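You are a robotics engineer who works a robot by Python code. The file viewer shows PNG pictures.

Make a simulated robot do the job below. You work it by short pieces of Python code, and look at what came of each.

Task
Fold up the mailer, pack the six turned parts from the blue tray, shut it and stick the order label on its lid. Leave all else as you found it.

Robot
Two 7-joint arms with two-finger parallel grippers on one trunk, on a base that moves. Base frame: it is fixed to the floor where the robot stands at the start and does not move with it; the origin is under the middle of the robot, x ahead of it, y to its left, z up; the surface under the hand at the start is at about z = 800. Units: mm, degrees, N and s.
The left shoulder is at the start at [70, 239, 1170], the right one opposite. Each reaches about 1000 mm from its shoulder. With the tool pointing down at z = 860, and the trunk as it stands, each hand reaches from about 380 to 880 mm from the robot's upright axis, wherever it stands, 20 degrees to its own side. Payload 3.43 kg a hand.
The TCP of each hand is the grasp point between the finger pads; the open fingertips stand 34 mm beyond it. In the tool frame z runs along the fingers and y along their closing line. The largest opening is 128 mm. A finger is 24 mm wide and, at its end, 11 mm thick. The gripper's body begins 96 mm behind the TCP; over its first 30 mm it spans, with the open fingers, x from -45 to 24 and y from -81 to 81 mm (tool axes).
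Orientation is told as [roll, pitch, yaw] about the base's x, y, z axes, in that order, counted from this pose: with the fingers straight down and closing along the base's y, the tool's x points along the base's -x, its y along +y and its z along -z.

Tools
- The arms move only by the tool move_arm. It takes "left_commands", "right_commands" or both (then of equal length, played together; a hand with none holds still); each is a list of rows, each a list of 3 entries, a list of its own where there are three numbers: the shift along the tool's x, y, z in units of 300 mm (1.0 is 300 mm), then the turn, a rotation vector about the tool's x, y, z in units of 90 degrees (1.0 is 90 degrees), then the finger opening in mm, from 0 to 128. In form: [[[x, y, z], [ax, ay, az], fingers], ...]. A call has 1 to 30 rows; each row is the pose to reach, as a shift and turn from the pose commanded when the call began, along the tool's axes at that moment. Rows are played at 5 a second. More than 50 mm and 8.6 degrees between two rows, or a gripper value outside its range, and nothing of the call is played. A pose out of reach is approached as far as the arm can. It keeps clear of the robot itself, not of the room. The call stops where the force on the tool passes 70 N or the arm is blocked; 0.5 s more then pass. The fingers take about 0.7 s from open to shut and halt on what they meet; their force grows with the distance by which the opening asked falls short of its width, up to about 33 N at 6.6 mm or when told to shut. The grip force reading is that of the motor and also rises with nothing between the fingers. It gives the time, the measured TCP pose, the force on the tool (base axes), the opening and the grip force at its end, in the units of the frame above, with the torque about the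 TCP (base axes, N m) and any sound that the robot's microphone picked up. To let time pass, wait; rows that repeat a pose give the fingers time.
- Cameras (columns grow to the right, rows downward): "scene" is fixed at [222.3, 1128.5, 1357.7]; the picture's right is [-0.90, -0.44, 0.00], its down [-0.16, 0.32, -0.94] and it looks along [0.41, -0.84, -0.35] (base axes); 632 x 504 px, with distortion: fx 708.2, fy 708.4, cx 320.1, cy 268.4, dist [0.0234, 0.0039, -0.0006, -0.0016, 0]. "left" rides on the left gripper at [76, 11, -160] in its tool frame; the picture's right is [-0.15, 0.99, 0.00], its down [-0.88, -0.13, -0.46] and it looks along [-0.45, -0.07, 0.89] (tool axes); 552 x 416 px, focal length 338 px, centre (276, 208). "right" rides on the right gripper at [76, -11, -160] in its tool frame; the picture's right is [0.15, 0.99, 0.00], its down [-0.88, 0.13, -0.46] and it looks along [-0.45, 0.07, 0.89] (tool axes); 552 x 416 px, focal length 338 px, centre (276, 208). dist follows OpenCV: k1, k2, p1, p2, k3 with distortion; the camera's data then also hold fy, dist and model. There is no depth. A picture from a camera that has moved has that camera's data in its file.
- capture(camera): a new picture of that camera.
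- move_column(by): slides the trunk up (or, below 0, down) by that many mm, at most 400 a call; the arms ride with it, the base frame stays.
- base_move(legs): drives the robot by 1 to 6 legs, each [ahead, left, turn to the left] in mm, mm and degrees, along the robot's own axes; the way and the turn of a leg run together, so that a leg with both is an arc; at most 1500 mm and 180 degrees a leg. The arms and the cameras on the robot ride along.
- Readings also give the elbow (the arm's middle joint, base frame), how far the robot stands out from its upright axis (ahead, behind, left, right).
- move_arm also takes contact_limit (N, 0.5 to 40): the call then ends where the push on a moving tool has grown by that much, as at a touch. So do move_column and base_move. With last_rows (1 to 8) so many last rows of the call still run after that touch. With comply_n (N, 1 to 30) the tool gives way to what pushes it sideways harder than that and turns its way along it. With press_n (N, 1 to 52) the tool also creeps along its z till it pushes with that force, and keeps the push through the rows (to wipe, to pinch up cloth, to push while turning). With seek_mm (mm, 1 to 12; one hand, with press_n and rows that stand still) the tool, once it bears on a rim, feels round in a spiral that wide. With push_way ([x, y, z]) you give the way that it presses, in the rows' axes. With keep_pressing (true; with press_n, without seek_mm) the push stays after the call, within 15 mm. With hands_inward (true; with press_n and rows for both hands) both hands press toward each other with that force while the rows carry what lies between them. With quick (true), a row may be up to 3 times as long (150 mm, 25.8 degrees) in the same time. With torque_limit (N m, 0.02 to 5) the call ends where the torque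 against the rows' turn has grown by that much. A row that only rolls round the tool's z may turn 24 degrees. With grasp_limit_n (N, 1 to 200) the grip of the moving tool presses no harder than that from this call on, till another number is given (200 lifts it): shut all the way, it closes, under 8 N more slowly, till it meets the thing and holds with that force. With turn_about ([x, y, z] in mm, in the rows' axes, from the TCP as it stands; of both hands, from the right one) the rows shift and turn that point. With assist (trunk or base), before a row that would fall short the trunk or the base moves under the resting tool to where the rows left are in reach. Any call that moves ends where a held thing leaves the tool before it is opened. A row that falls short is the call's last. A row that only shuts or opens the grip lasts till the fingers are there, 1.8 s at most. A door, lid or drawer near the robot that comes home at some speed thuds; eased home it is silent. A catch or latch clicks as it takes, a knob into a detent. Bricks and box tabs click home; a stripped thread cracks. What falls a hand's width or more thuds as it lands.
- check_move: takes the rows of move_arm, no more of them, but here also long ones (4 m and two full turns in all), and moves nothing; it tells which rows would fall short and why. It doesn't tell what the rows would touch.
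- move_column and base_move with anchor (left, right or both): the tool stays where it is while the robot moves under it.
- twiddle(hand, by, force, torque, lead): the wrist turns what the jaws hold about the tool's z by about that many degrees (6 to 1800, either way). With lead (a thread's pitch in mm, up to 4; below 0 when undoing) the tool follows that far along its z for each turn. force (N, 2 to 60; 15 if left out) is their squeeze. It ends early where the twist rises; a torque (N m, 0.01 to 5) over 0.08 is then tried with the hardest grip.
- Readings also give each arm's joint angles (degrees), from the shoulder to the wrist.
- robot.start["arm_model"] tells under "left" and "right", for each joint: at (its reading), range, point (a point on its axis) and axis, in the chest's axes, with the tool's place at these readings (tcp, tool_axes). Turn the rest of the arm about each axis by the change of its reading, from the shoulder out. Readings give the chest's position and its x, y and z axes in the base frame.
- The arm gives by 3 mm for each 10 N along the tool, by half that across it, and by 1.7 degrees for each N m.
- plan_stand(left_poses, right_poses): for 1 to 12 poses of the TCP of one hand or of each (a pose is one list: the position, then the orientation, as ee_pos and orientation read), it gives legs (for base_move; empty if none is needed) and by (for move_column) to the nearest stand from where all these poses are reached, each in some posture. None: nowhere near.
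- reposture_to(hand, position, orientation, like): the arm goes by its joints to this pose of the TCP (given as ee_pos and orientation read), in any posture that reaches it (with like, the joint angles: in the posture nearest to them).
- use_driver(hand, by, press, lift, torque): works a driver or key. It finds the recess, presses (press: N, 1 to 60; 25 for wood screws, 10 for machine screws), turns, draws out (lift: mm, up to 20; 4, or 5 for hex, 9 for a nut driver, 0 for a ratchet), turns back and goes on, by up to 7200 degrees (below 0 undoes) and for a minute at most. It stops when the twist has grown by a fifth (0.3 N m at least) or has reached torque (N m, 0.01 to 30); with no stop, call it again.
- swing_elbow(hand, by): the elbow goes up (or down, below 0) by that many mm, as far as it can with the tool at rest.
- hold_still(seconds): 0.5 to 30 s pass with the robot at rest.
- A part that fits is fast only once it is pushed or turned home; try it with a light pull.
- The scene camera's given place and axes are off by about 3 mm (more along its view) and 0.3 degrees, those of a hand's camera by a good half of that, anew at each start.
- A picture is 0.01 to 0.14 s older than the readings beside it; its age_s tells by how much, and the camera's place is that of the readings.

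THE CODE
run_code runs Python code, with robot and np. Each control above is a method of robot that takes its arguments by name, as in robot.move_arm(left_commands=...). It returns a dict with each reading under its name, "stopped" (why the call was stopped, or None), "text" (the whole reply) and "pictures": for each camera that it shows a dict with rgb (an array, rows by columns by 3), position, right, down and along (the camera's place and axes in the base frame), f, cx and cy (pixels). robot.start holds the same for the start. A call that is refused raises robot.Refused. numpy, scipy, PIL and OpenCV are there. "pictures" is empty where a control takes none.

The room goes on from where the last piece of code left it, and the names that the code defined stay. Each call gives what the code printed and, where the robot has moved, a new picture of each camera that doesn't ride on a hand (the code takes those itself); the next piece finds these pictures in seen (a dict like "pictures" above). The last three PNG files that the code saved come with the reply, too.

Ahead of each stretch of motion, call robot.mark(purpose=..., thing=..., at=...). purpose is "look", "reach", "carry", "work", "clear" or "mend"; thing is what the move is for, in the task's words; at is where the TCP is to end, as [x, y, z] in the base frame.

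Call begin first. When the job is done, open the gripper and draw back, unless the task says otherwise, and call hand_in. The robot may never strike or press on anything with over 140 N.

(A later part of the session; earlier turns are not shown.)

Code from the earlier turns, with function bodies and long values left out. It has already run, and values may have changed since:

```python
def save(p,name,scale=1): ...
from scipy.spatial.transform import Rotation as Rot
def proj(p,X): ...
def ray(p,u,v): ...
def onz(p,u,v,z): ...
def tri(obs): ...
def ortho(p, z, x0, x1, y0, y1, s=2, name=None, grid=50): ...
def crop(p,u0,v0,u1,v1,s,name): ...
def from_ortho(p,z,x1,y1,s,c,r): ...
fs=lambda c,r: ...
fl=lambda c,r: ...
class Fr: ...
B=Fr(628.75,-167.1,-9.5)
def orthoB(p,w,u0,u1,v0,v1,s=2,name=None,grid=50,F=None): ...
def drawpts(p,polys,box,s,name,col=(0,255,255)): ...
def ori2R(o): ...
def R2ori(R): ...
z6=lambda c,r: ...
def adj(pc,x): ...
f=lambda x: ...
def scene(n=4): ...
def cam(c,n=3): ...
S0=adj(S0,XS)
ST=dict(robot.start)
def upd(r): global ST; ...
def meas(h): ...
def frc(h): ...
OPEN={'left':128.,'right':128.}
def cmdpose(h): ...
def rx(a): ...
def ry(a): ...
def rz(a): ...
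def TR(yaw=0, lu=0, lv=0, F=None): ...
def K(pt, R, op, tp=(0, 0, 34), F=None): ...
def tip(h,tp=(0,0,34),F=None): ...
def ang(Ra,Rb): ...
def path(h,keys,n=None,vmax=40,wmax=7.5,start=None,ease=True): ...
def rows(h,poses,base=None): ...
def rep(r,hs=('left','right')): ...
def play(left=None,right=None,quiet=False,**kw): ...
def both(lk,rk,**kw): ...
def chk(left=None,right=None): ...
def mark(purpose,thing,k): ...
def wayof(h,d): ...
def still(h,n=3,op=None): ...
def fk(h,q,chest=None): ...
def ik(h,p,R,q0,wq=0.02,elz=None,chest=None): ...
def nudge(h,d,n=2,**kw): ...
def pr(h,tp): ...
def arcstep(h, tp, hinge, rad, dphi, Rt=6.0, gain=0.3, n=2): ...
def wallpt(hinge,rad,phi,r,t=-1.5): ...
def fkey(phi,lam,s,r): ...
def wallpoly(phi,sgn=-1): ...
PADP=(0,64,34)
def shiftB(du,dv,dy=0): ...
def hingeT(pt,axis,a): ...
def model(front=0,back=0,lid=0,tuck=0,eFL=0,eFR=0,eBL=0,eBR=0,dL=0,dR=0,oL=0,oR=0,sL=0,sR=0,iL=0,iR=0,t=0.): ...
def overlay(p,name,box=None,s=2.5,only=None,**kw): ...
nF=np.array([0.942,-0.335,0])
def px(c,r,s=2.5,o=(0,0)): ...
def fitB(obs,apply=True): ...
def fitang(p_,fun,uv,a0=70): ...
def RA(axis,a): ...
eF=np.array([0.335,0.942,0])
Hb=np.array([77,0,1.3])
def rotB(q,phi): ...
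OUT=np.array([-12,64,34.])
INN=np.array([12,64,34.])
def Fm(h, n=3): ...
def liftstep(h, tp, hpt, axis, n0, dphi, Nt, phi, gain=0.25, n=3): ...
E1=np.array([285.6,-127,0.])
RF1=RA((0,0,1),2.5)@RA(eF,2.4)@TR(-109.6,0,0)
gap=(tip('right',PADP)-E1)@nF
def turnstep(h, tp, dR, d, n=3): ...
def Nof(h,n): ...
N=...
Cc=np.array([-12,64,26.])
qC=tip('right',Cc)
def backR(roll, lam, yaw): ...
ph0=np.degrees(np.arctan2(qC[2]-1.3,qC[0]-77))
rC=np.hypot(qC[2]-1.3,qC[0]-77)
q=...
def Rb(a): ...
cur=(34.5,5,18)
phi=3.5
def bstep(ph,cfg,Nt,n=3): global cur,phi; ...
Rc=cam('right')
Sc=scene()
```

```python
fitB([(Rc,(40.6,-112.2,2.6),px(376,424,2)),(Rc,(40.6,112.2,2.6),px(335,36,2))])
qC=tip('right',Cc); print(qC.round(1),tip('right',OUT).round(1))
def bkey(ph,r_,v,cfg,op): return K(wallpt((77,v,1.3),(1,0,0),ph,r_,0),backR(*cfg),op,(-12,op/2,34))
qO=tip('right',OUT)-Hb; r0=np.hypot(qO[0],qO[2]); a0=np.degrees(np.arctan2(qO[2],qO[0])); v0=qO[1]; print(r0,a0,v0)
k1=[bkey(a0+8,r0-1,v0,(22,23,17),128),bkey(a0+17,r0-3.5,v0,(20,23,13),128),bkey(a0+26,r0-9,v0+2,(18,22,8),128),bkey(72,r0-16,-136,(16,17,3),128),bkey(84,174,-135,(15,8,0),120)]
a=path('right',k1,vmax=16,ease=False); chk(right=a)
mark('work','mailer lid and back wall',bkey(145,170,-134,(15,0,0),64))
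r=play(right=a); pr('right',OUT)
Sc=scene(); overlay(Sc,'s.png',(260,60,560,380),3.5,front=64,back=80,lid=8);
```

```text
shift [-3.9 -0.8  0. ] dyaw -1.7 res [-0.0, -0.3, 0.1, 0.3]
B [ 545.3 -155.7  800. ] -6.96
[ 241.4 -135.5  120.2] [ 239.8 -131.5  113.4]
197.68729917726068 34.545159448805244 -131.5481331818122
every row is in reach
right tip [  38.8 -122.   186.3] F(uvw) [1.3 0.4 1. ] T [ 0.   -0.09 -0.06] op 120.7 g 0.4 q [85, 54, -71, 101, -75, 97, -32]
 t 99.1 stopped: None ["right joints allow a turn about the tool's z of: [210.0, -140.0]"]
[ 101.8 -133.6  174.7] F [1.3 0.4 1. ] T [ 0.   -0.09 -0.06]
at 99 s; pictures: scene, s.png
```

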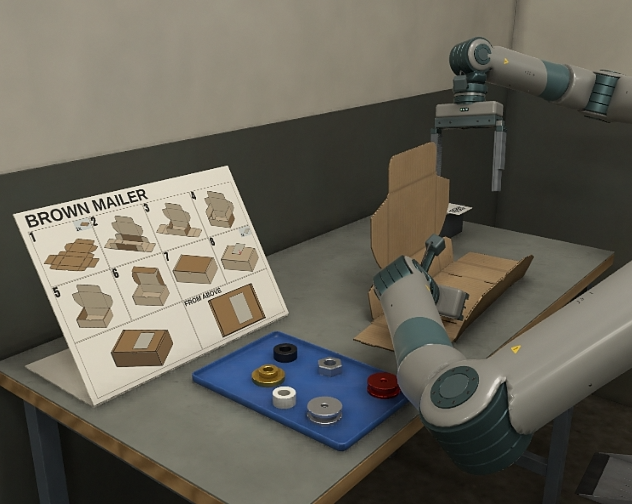

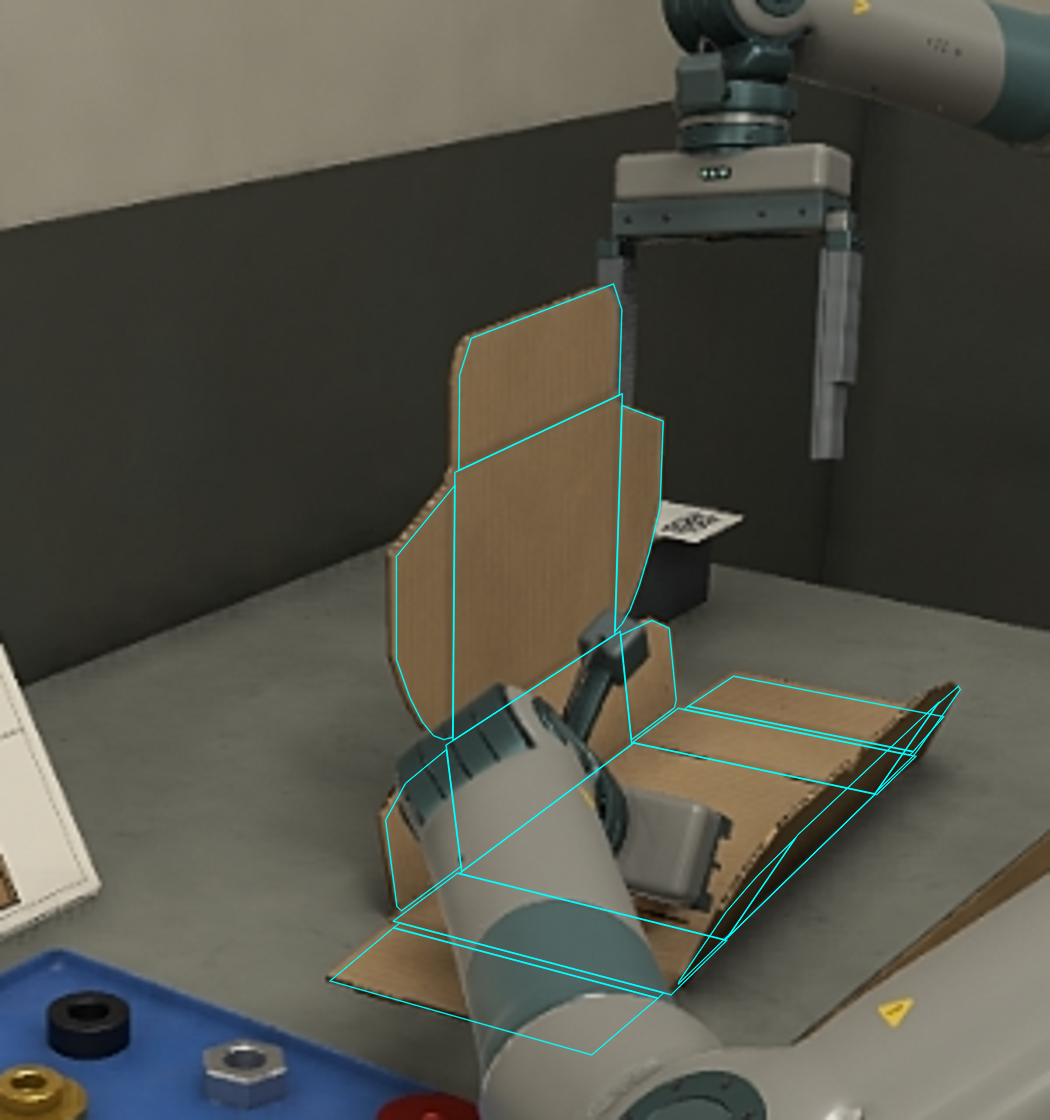

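```python
k2=[bkey(95,172,-134,(15,2,0),90),bkey(107,170,-134,(15,0,0),64),bkey(120,168,-134,(15,0,0),64),bkey(132,166,-134,(15,0,0),64),bkey(143,164,-134,(15,0,0),64)]
a=path('right',k2,vmax=22); chk(right=a)
r=play(right=a); pr('right',(-12,32,34)); print(ST['right_elbow']); rep(r,['left'])
Sc=scene(); overlay(Sc,'s.png',(300,100,620,380),3.5,front=64,back=138,lid=8);
Lc=cam('left'); save(Lc,'l.png',2)
```

```text
every row is in reach
right tip [ -87.  -123.5  103.1] F(uvw) [1.2 0.7 2.3] T [ 0.01 -0.14  0.01] op 63.9 g 1.0 q [74, 67, -73, 133, -88, 82, -19]
 t 101.5 stopped: None ["right joints allow a turn about the tool's z of: [190.0, -150.0]"]
[ -55.  -135.2  100. ] F [1.2 0.7 2.3] T [ 0.01 -0.14  0.01]
[259.8, -625.7, 1133.2]
left tip [-35.3  86.9  12.6] F(uvw) [-1.  -0.5 36.8] T [-0.83 -0.02 -0.05] op 0.0 g 25.2 q [47, 33, -65, 103, -83, 50, -49]
 t 101.5 stopped: None ["right joints allow a turn about the tool's z of: [190.0, -150.0]"]
at 102 s; pictures: scene, s.png, l.png
```

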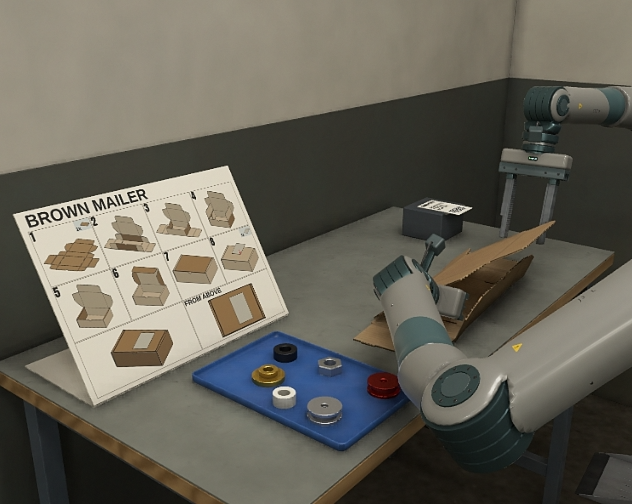

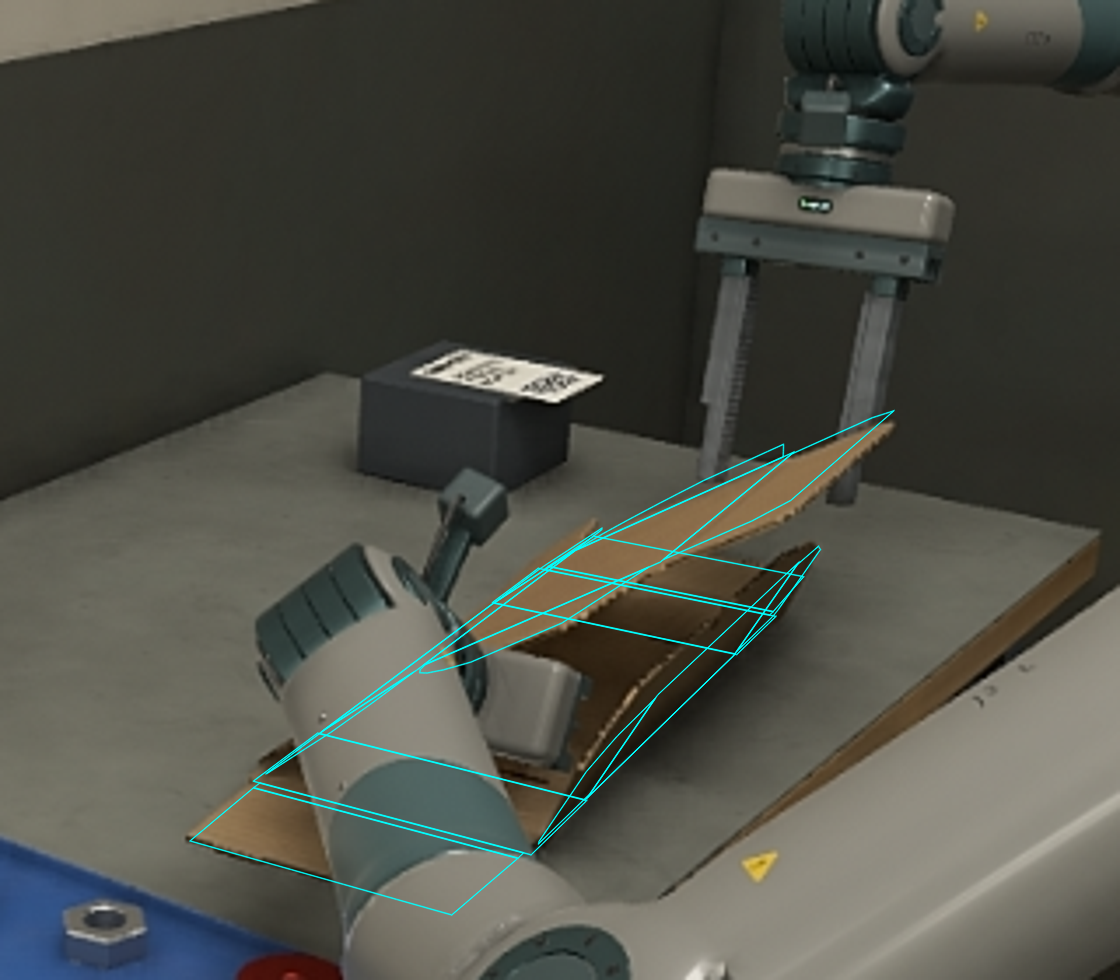

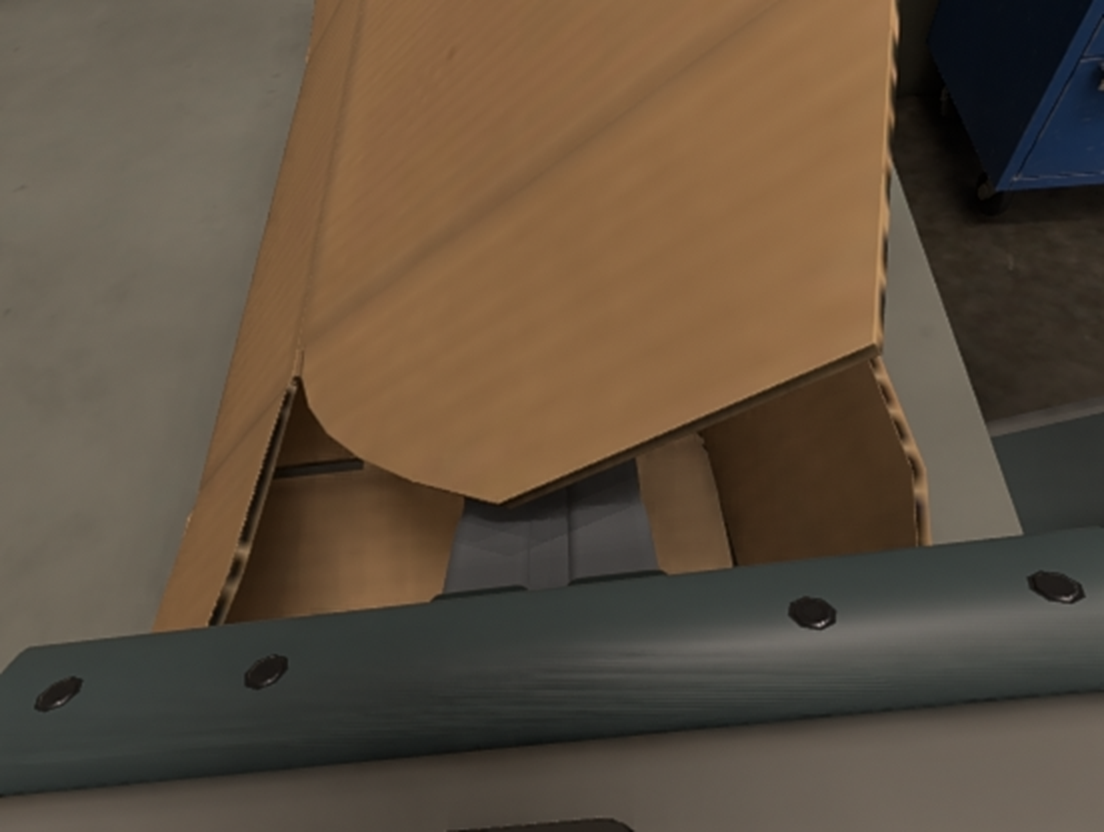

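```python
print(fitang(Lc,lambda a:model(back=a)['back'][1],px(298,378,2),130))
bk=fitang(Lc,lambda a:model(back=a)['back'][1],px(298,378,2),130)[0]
print(fitang(Lc,lambda a:model(back=bk,lid=a)['dL'][6],px(878,350,2),10))
r=robot.hold_still(seconds=5); upd(r); pr('right',(-12,32,34))
k3=[bkey(128,166,-134,(15,0,0),64),bkey(108,170,-135,(15,0,0),64),bkey(90,176,-137,(15,0,0),64),bkey(74,186,-150,(15,3,0),64),bkey(66,190,-205,(12,3,0),64)]
a=path('right',k3,vmax=36); chk(right=a)
mark('clear','mailer lid',k3[-1])
r=play(right=a); pr('right',(-12,32,34))
Sc=scene(); overlay(Sc,'s.png',(260,60,600,380),3.5,front=64,back=70,lid=3);
Rc=cam('right'); save(Rc,'r.png',2);Lc=cam('left'); save(Lc,'l.png',2)
```

```text
(np.float64(137.0), array([-1.1,  3.1]))
(np.float64(10.9), array([-2.2,  1.5]))
[ -55.2 -135.5  100. ] F [0.6 0.6 0.4] T [ 0.03 -0.07  0.02]
every row is in reach
right tip [ 123.1 -191.5  177.2] F(uvw) [ 0.3 -0.5 -0.6] T [-0.03 -0.    0.  ] op 63.7 g 0.0 q [86, 53, -73, 85, -82, 99, -49]
 t 109.0 stopped: None ["right joints allow a turn about the tool's z of: [220.0, -120.0]"]
[ 154.9 -203.1  172.8] F [ 0.3 -0.5 -0.6] T [-0.03 -0.    0.  ]
at 109 s; pictures: scene, s.png, r.png, l.png
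```

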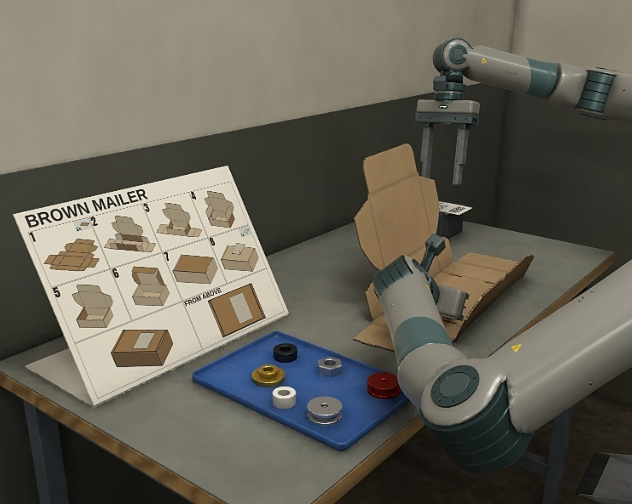

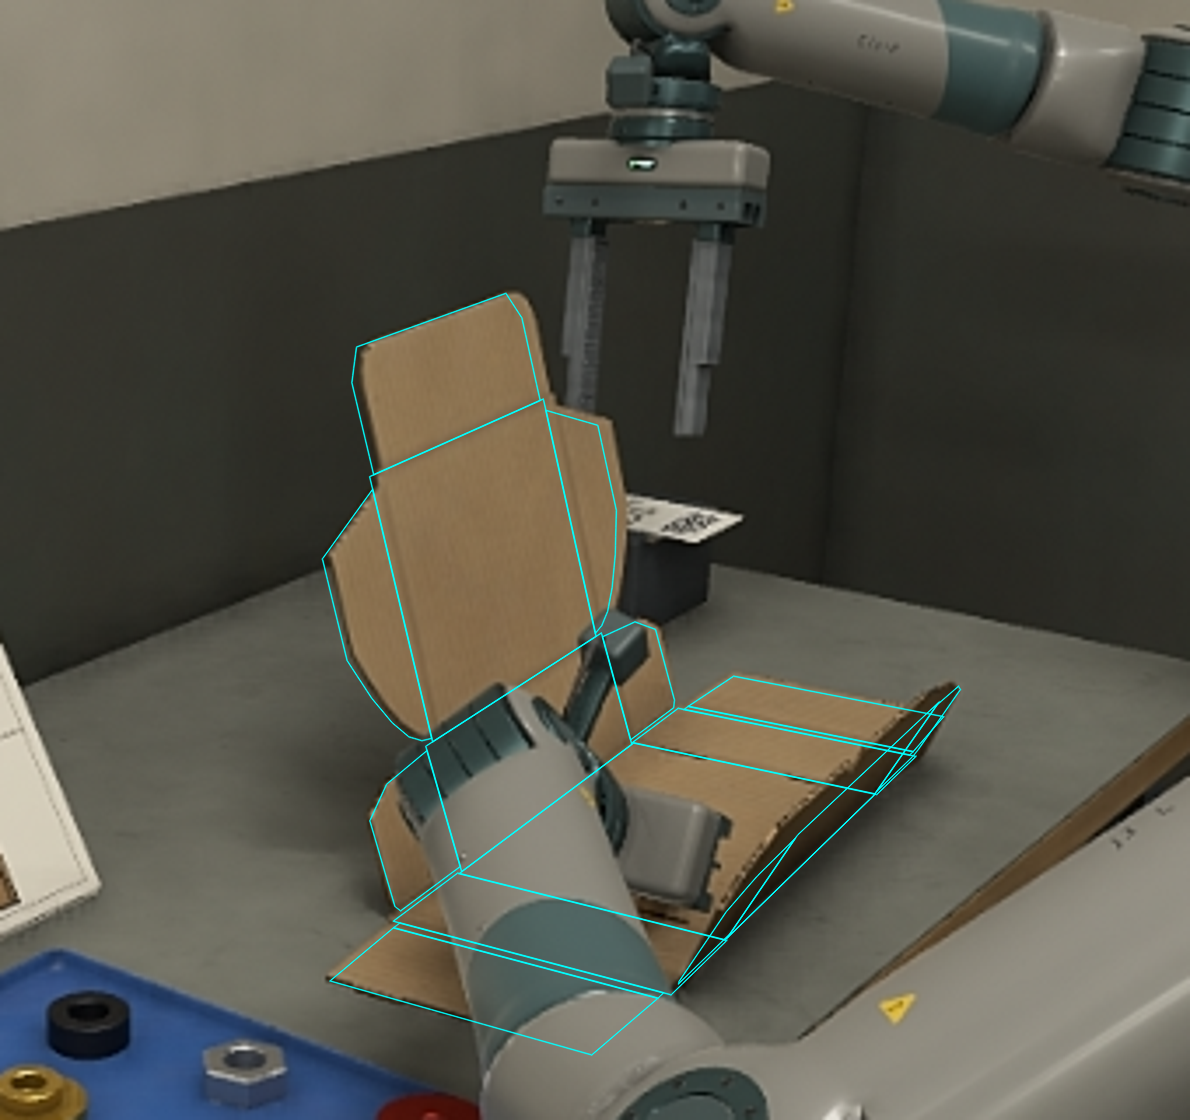

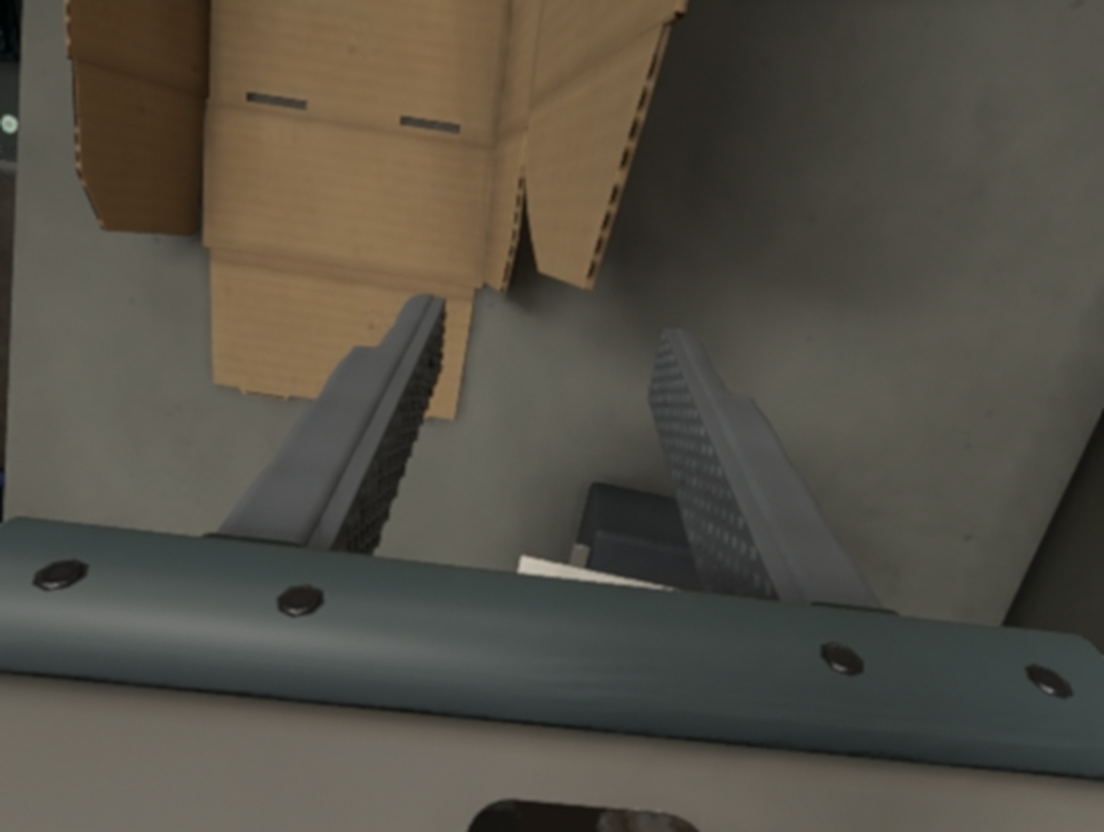

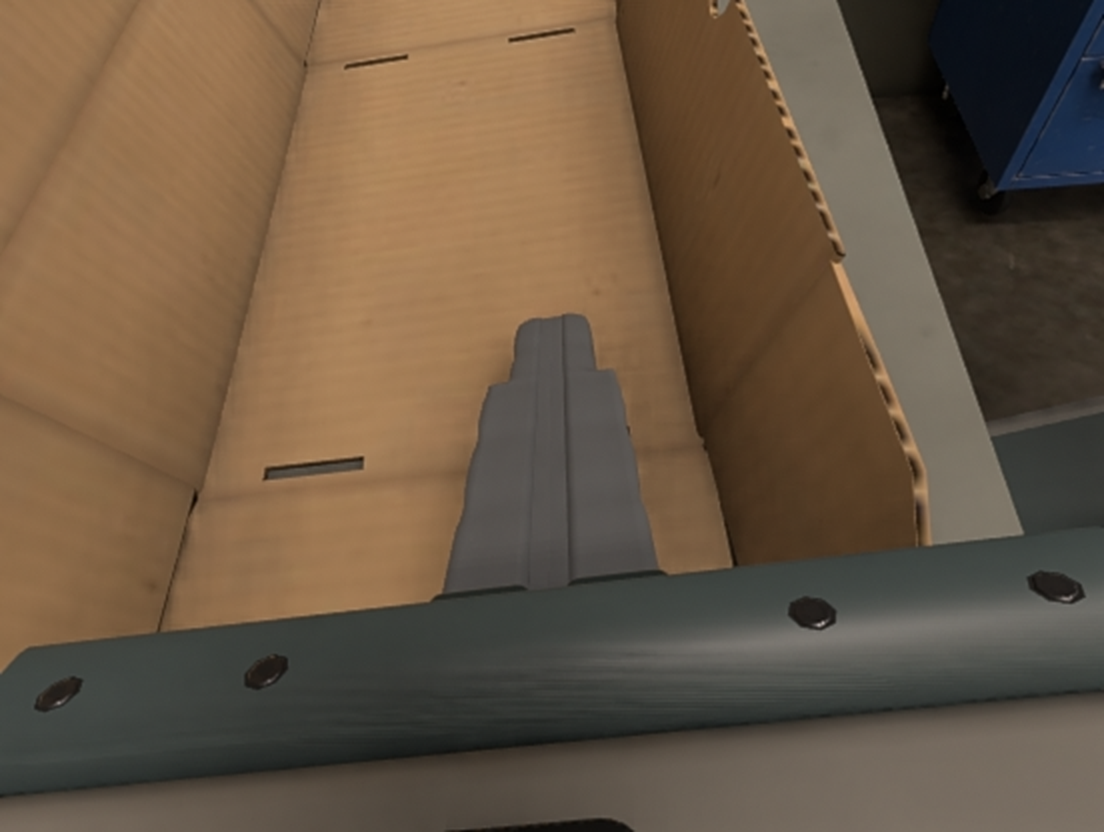

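```python
LAB=np.array([onz(S0,*z6(c,r_),873.5) for c,r_ in [(946,160),(1036,117),(1276,165),(1194,210)]]); print('label',B.L(LAB).round(0).tolist())
BLK=np.array([onz(S0,*z6(c,r_),872) for c,r_ in [(860,165),(1003,103),(1218,150),(1092,208)]]); print('block',B.L(BLK).round(0).tolist())
from matplotlib.path import Path as MPath
```

```text
label [[238.0, -333.0, 74.0], [234.0, -416.0, 74.0], [120.0, -401.0, 74.0], [123.0, -320.0, 74.0]]
block [[267.0, -311.0, 72.0], [258.0, -434.0, 72.0], [151.0, -414.0, 72.0], [160.0, -305.0, 72.0]]
Traceback (most recent call last):
  File "code43", line 4, in <module>
    from matplotlib.path import Path as MPath
ModuleNotFoundError: No module named 'matplotlib'
at 109 s; pictures: none, as the robot has not moved
```

```python
def samp(poly,step=6):
    P_=np.array(poly)[:-1] if np.allclose(poly[0],poly[-1]) else np.array(poly); c=P_.mean(0); out=[]
    for a_,b_ in zip(P_,np.roll(P_,-1,0)):
        n=max(2,int(np.linalg.norm(b_-a_)/step)+1); E=np.linspace(a_,b_,n)
        for s in (1,.85,.7,.5,.3,.1): out.append(c+(E-c)*s)
    return np.concatenate(out)
def gdist(pose,Wp,h='right'):
    p,R,op=pose; q=(Wp-p)@R
    def bx(lo,hi):
        lo=np.array(lo);hi=np.array(hi); d=np.maximum(lo-q,q-hi); return (np.linalg.norm(np.maximum(d,0),axis=1)+np.minimum(d.max(1),0)).min()
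    o=op/2; cy=11 if h=='left' else -11
    return dict(fp=min(bx((-12,o,-4),(12,o+11,34)),bx((-12,o,-96),(12,o+20,-4))),fm=min(bx((-12,-o-11,-4),(12,-o,34)),bx((-12,-o-20,-96),(12,-o,-4))),
      body=min(bx((-45,-81,-126),(24,81,-96)),bx((-45,-81,-165),(32,81,-126))),wrist=bx((-45,-45,-290),(45,45,-160)),cam=bx((55,cy-22,-195),(100,cy+22,-150)))
def clear(poses,h,cfg,names=None,extra=True,every=1,show=False):
    m=model(**cfg); ob={k_:B.W(samp(v_)) for k_,v_ in m.items() if names is None or k_ in names}
    if extra: ob['label']=samp(LAB); ob['block']=samp(BLK)
    best={}
    for i,ps_ in list(enumerate(poses))[::every]:
        for k_,Wp in ob.items():
            for part,d in gdist(ps_,Wp,h).items():
                if d<best.get((k_,part),(1e9,))[0]: best[(k_,part)]=(round(float(d),1),i)
    print({f'{k_[0]}-{k_[1]}':v_ for k_,v_ in sorted(best.items(),key=lambda x:x[1]) if v_[0]<18})
def earQ(su,sv,dl,e,a=52,r_=14,off=15):
    dl=np.radians(dl);e=np.radians(e); up=np.array([su*np.sin(dl),0,np.cos(dl)]); nw=np.array([-su*np.cos(dl),0,np.sin(dl)]); vv=np.array([0,sv,0.])
    return np.array([77*su,115.5*sv,1.3])+up*r_+(vv*np.cos(e)+nw*np.sin(e))*a+(-nw*np.cos(e)+vv*np.sin(e))*off
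def ekey(su,sv,dl,e,R,**kw):
    Q=earQ(su,sv,dl,e,**kw); Q[2]=max(Q[2],24); return K(Q,R,0,(0,0,26))
RE=TR(-90,0,-33)
kb=[K((128,-222,95),RE,0),K((122,-180,22),RE,0)]+[ekey(1,-1,dl,e,TR(-90-y_,lu,lv)) for dl,e,y_,lu,lv in [(14,15,0,0,-33),(12,45,8,-3,-30),(15,75,16,-6,-26),(20,105,24,-8,-22),(25,135,30,-8,-20)]]
a=path('right',kb,vmax=24); print(len(a)); clear(a,'right',dict(front=65,back=71),['lid','dR','tuck','back','front','eFR','oR','iR','base'])
kf=[ekey(1,-1,22,100,TR(-108,-6,-22)),K((22,-160,24),TR(-100,-3,-24),0),K((-20,-205,24),TR(-92,0,-24),0),K((-85,-222,22),TR(-90,0,-22),0),K((-128,-190,20),TR(-90,0,-20),0)]+[ekey(-1,-1,dl,e,TR(-90+y_,lu,lv)) for dl,e,y_,lu,lv in [(20,10,0,0,-20),(17,45,8,3,-20),(20,75,16,5,-20),(26,105,24,5,-20),(31,135,30,5,-20)]]
b=path('right',kf,vmax=26,start=kb[-1]); print(len(b)); clear(b,'right',dict(front=65,back=71),['lid','dR','tuck','back','front','oR','iR','base']); clear(b[:len(b)//2+2],'right',dict(front=65,back=71),['eFR'])
q=np.array(ST['right_joint angles'])
for p_,R_,o_ in (a+b)[::4]:
    q,e=ik('right',p_,R_,q); print(q.round(0),round(e,1),B.L(p_+R_@[0,0,34]).round(0))
```

```text
16
{'oR-fp': (9.4, 10), 'oR-fm': (9.6, 10)}
18
{'oR-fp': (11.0, 13), 'oR-fm': (11.3, 13), 'iR-fp': (16.8, 8), 'iR-fm': (17.0, 7)}
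{'eFR-fp': (12.2, 10)}
[ 84.  54. -72.  83. -81.  96. -52.] 0.0 [ 124. -201.  166.]
[ 69.  61. -67.  78. -70.  81. -69.] 0.0 [ 128. -222.   89.]
[ 63.  58. -69.  83. -73.  72. -67.] 0.0 [ 116. -175.   20.]
[ 61.  65. -70. 109. -90.  64. -29.] 0.0 [  36. -139.   20.]
[ 64.  59. -72. 113. -98.  70.  -8.] 0.0 [ 39. -97.  27.]
[ 60.  71. -69. 110. -85.  69. -43.] 0.0 [   4. -187.   24.]
[ 57.  82. -71. 123. -85.  65. -47.] 0.0 [ -88. -222.   22.]
[ 58.  75. -72. 126. -92.  68. -35.] 0.0 [ -85. -166.   16.]
[ 64.  61. -72. 117. -89.  76. -57.] 0.0 [ -38. -100.   30.]
at 109 s; pictures: none, as the robot has not moved
```

```python
kf=[ekey(1,-1,22,100,TR(-108,-4,-18)),K((22,-160,24),TR(-100,2,-12),0),K((-20,-203,24),TR(-92,6,-6),0),K((-85,-214,22),TR(-90,6,-3),0),K((-136,-176,20),TR(-90,4,-3),0)]+[ekey(-1,-1,dl,e,TR(-90+y_,lu,lv),off=o_) for dl,e,y_,lu,lv,o_ in [(20,10,0,2,-4,24),(17,45,8,2,-8,21),(20,75,16,3,-12,16),(26,105,24,4,-15,15),(31,135,30,4,-15,15)]]
b=path('right',kf,vmax=26,start=kb[-1]); clear(b[:len(b)//2+1],'right',dict(front=65,back=71),['eFR'])
chk(right=a)
mark('work','mailer back right ear',kb[-1])
r=play(right=a); Rc1=cam('right'); save(Rc1,'r1.png',2)
b=path('right',kf,vmax=26)
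mark('work','mailer front right ear',kf[-1])
r=play(right=b); Rc=cam('right'); save(Rc,'r.png',2)
Sc=scene(); overlay(Sc,'s.png',(260,100,600,380),3.5,front=62,back=69,eBR=65,eFR=130);
```

```text
{'eFR-fp': (3.8, 9), 'eFR-fm': (11.3, 8)}
every row is in reach
right tip [ 40.2 -88.3  25.6] F(uvw) [ 0.1 -1.7  0.2] T [-0.06  0.01 -0.01] op 0.2 g 26.5 q [66, 58, -74, 114, -100, 70, -1]
 t 112.8 stopped: None ["right joints allow a turn about the tool's z of: [170.0, -170.0]"]
right tip [-43.8 -87.1  30.3] F(uvw) [ 0.  -1.7 -0.8] T [-0.05 -0.04  0.04] op 0.2 g 25.8 q [70, 58, -78, 120, -92, 78, -53]
 t 117.0 stopped: None ["right joints allow a turn about the tool's z of: [220.0, -120.0]"]
at 117 s; pictures: scene, r1.png, r.png, s.png
```

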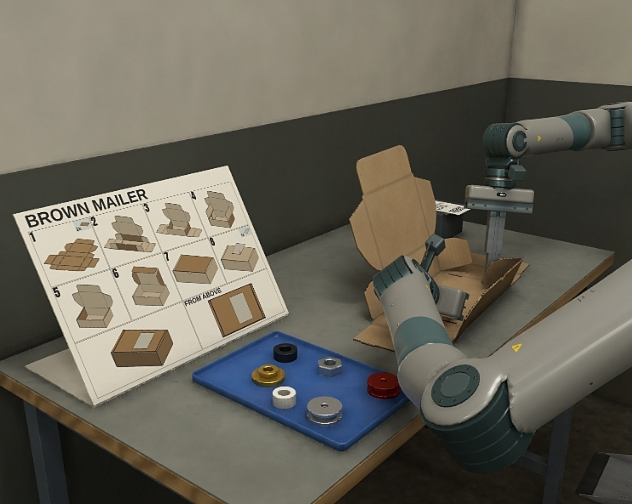

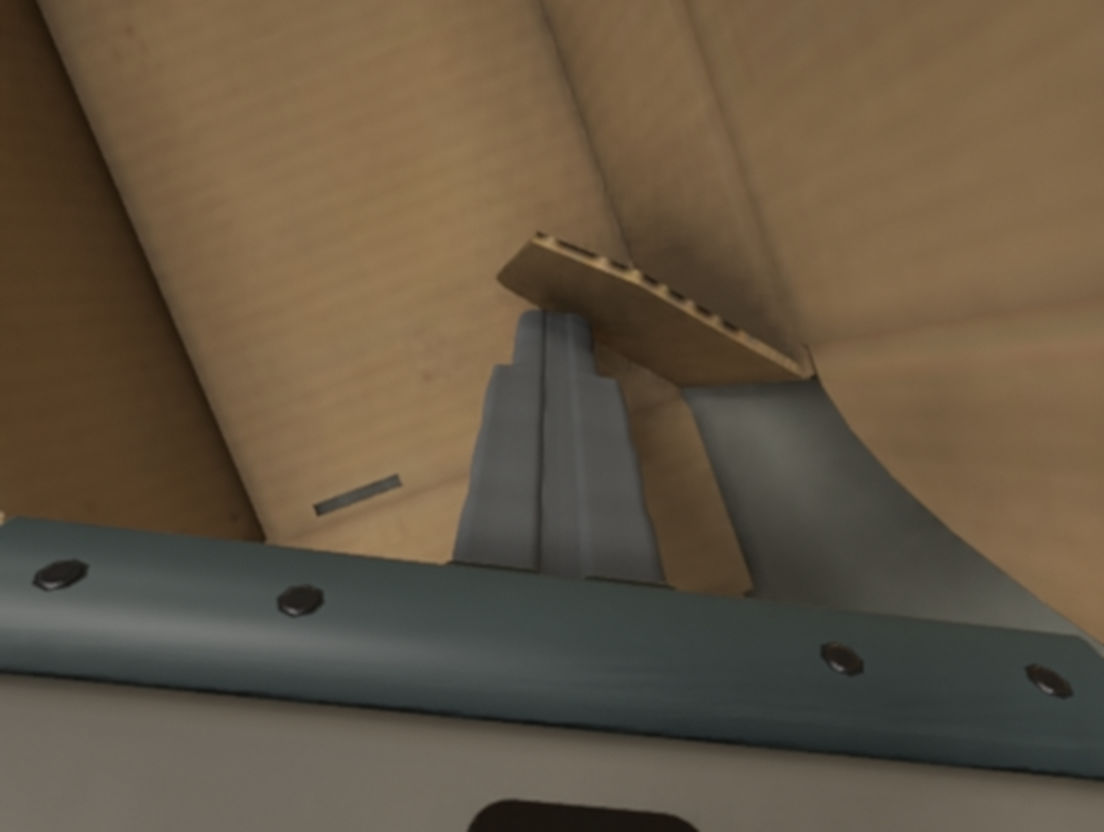

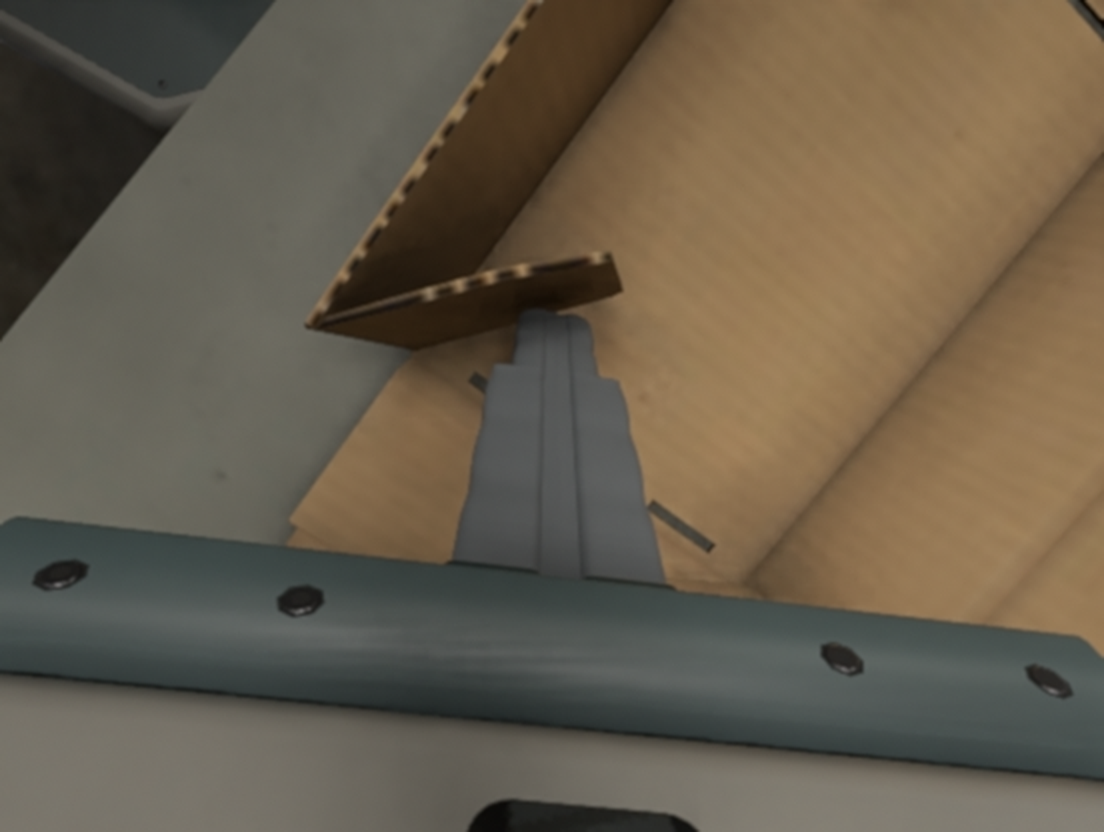

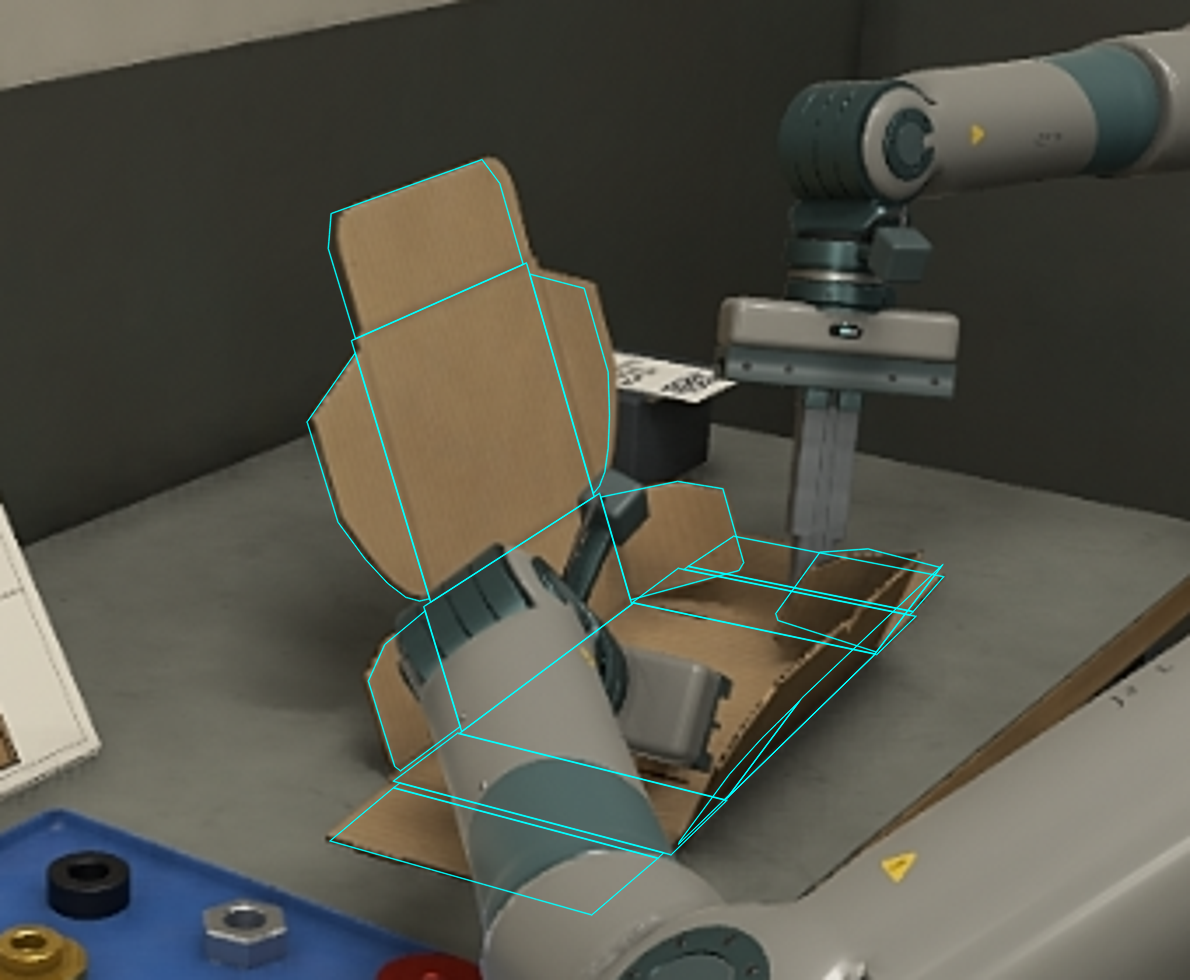

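```python
def sideR(sv,roll,lam,yaw=0):
    # roll: lean toward +u ; lam: lean outward ; yaw about vertical
    return RA((-sv,0,0),lam)@RA((0,1,0),roll)@TR(yaw,0,0)
OP=64
def spad(sv,op,x=0,s=0): return np.array([x,sv*op/2,34.-s])
ks=[ekey(-1,-1,22,100,TR(-62,3,-12)),K((-30,-160,30),TR(-50,2,-8),0),K((-15,-215,36),TR(-20,0,-6),30),K((-2,-276,10),sideR(-1,0,4.2,-2.5),OP,spad(-1,OP))]
a=path('right',ks,vmax=26); chk(right=a); clear(a[3:],'right',dict(front=65,back=69,eBR=62,eFR=62),['eBR','eFR','dR','iR','oR'])
test=[K((10,-270,3),sideR(-1,30,9,-2.5),OP,spad(-1,OP,-12))]+[K(wallpt((10,-118.5,1.3),(0,-1,0),ph,152),sideR(-1,ro,la),OP,spad(-1,OP,-12,8)) for ph,ro,la in [(10,28,16),(20,22,22),(35,14,24),(50,6,24),(65,0,22),(88,0,2)]]
clear(test,'right',dict(front=65,back=69,eBR=62,eFR=62),['eBR','eFR','dR','lid','tuck'])
mark('reach','mailer right side wall',ks[-1])
r=play(right=a); Rc=cam('right'); overlay(Rc,'r.png',front=65,back=69,eBR=62,eFR=62,t=1.3)
Lc=cam('left'); overlay(Lc,'l.png',front=65,back=69,eBR=62,eFR=62,t=1.3); orthoB(Rc,2.6,-100,100,-320,-120,4,'ob.png',20);
```

```text
every row is in reach
{'eFR-fp': (1.0, 0), 'iR-fm': (10.1, 7), 'eFR-fm': (12.2, 0), 'iR-fp': (13.5, 7), 'oR-fp': (16.8, 7)}
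{'dR-body': (9.6, 0)}
right tip [  -1.2 -243.1   10.5] F(uvw) [ 0.2 -0.3 -0.3] T [0.03 0.02 0.01] op 63.6 g 0.1 q [69, 68, -79, 113, -97, 82, -127]
 t 119.7 stopped: None ["right joints allow a turn about the tool's z of: [300.0, -40.0]"]
at 120 s; pictures: scene, r.png, l.png, ob.png
```

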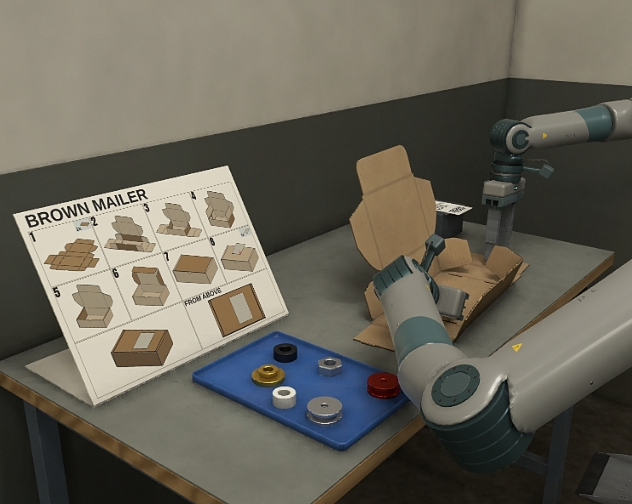

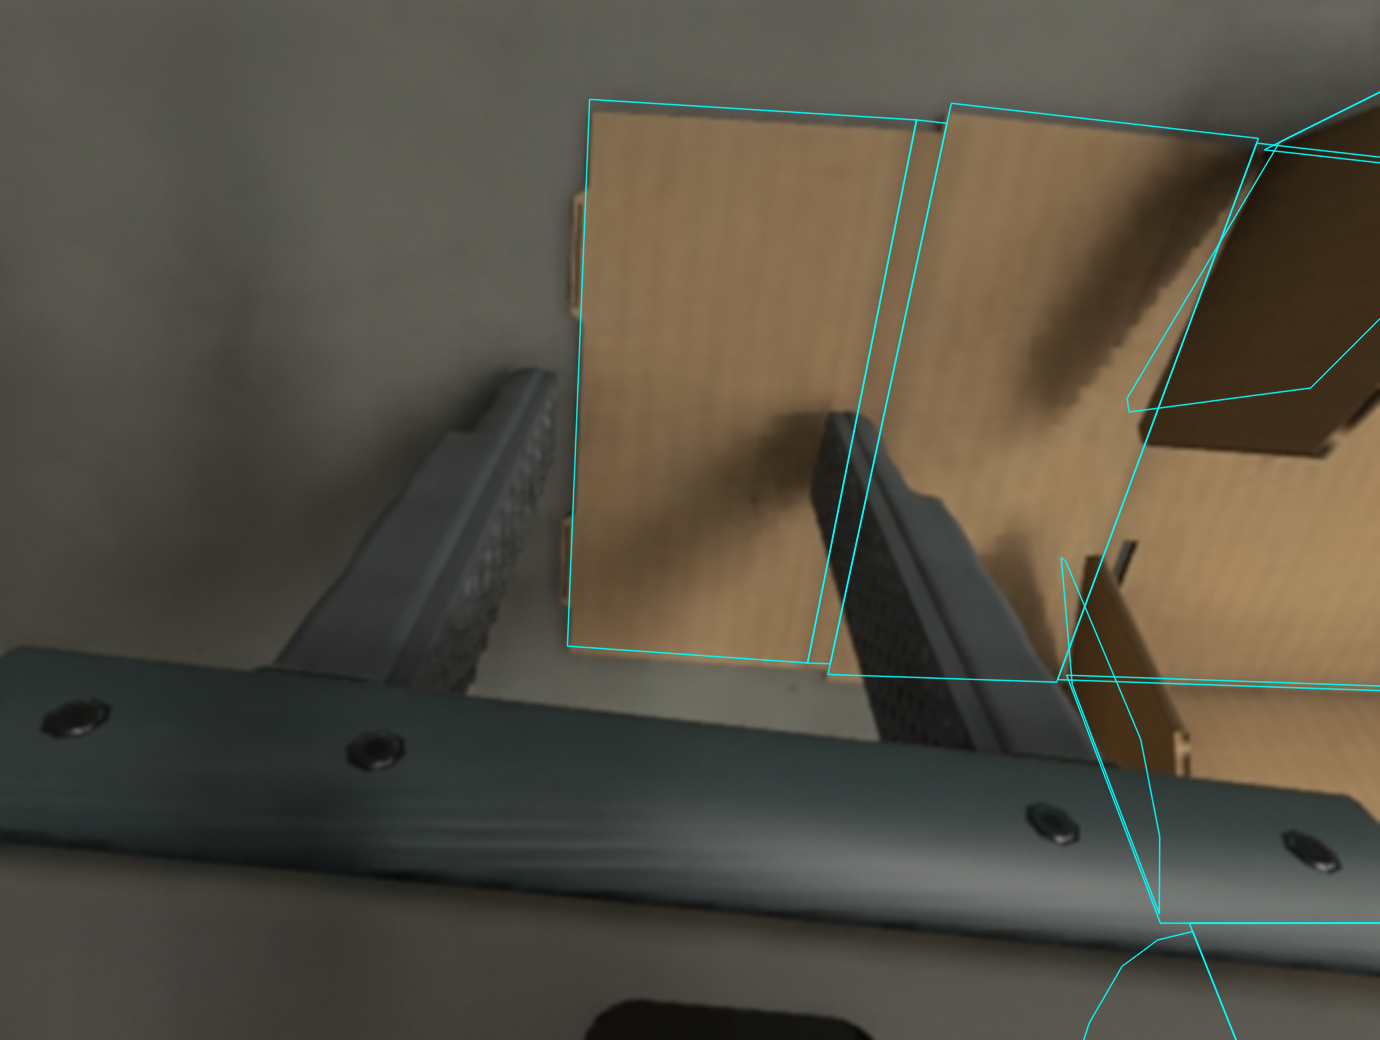

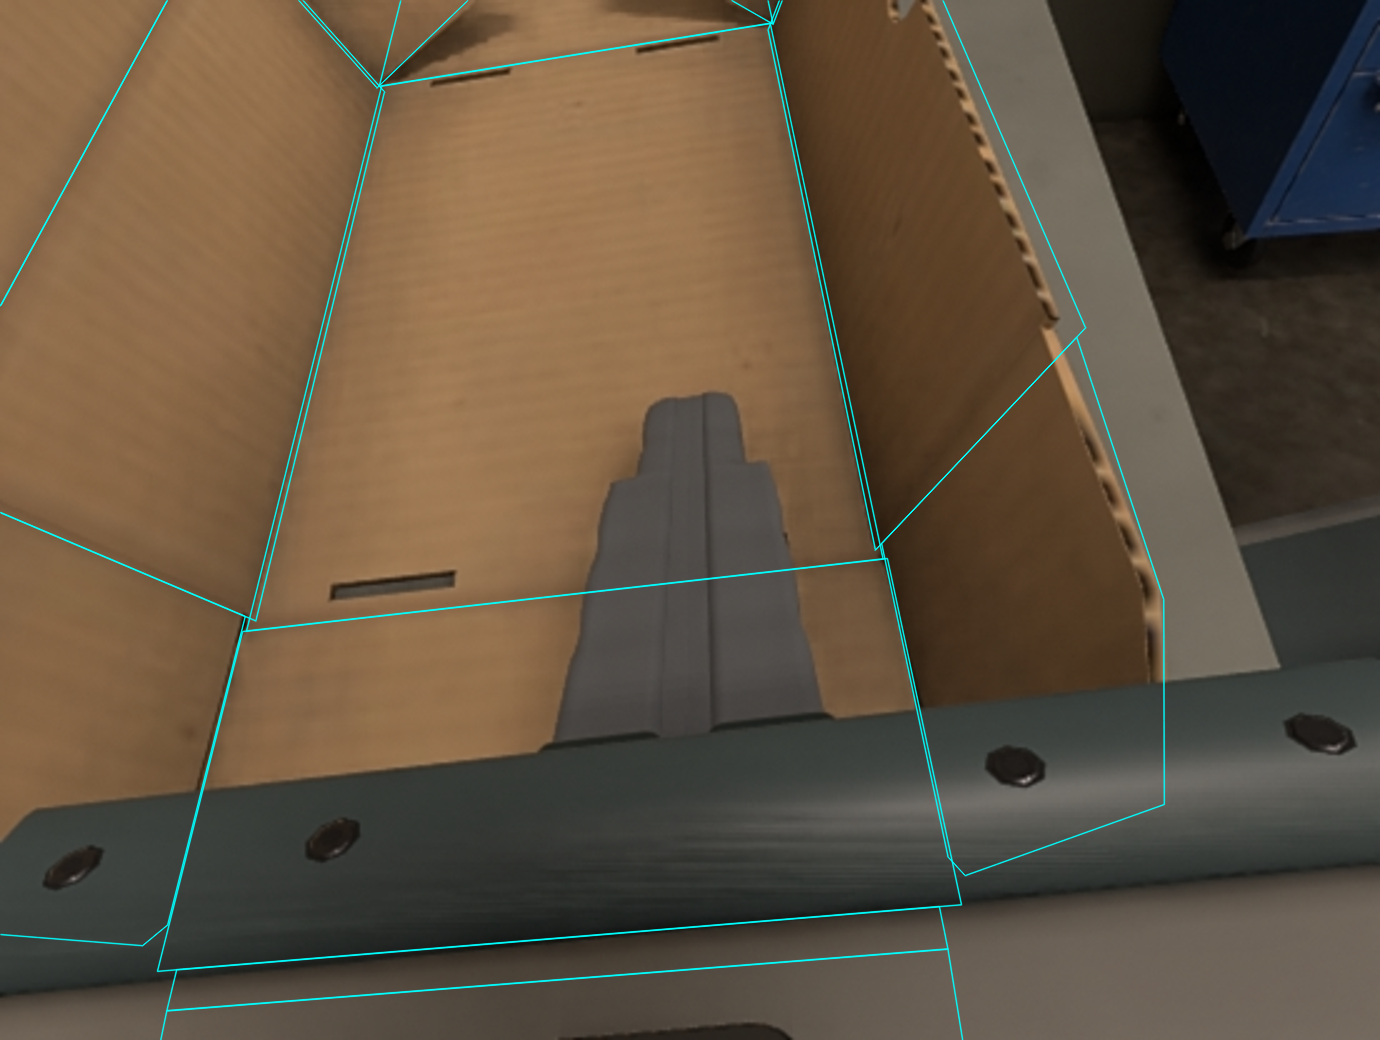

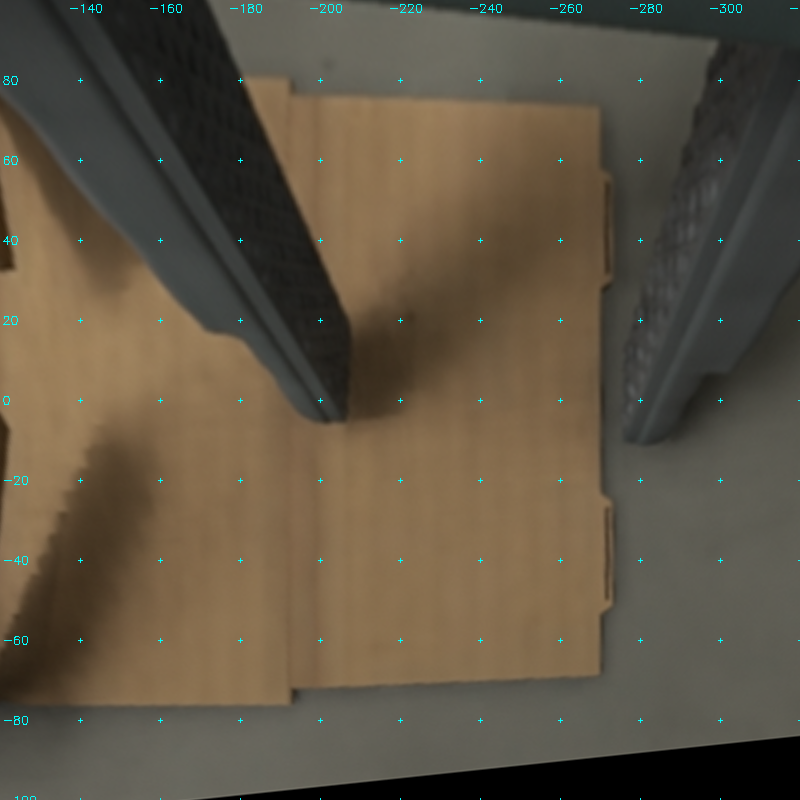

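```python
def side_catch(h,sv,rdir,yaw0,u0=0,edge=270.3):
    n=np.array([0,sv,0.]); P_=spad(sv,OP); Bc=spad(sv,OP,-12*rdir)
    R_=sideR(sv,0,4.2,yaw0)
    play(**{h:path(h,[K((u0,sv*(edge+4),-4),R_,OP,P_)],vmax=2.4,ease=False)},contact_limit=3,quiet=True); pr(h,P_)
    gap=tip(h,P_)@n-edge
    nudge(h,-n*(gap+2.5)+[0,0,-0.5],3); pr(h,P_)
    for i in range(2):
        N=Nof(h,n)
        if N<5: nudge(h,-n*min(2.5,0.5*(7-N)),2); pr(h,P_)
    cfgs=[(0,4.2),(10*rdir,5.6),(20*rdir,7.4),(30*rdir,9.5)]
    for c0,c1 in zip(cfgs,cfgs[1:]):
        N=Nof(h,n)
        if N<1.5: print('lost'); return
        turnstep(h,Bc,sideR(sv,*c1,yaw0)@sideR(sv,*c0,yaw0).T,np.array([0,0,2.])-n*np.clip(0.45*(7.5-N),-1,2),3); pr(h,Bc)
mark('work','mailer right side wall',K((5,-270,10),sideR(-1,30,9),OP,spad(-1,OP)))
side_catch('right',-1,1,-2.5,u0=0)
Rc=cam('right'); save(Rc,'r.png',2)
```

```text
[   0.4 -275.7   -0.4] F [ 1.1 -0.6  1.5] T [-0.07 -0.07  0.06]
[  -1.2 -270.     1.6] F [-0.5 -5.1 -0.7] T [-0.16  0.    0.08]
[  11.5 -268.9    4.3] F [ 0.1 -5.   0.5] T [-0.19 -0.02 -0.02]
[  12.1 -265.8    5.4] F [ 0.2 -0.2 -0.7] T [-0.01  0.02  0.02]
lost
at 125 s; pictures: scene, r.png
```

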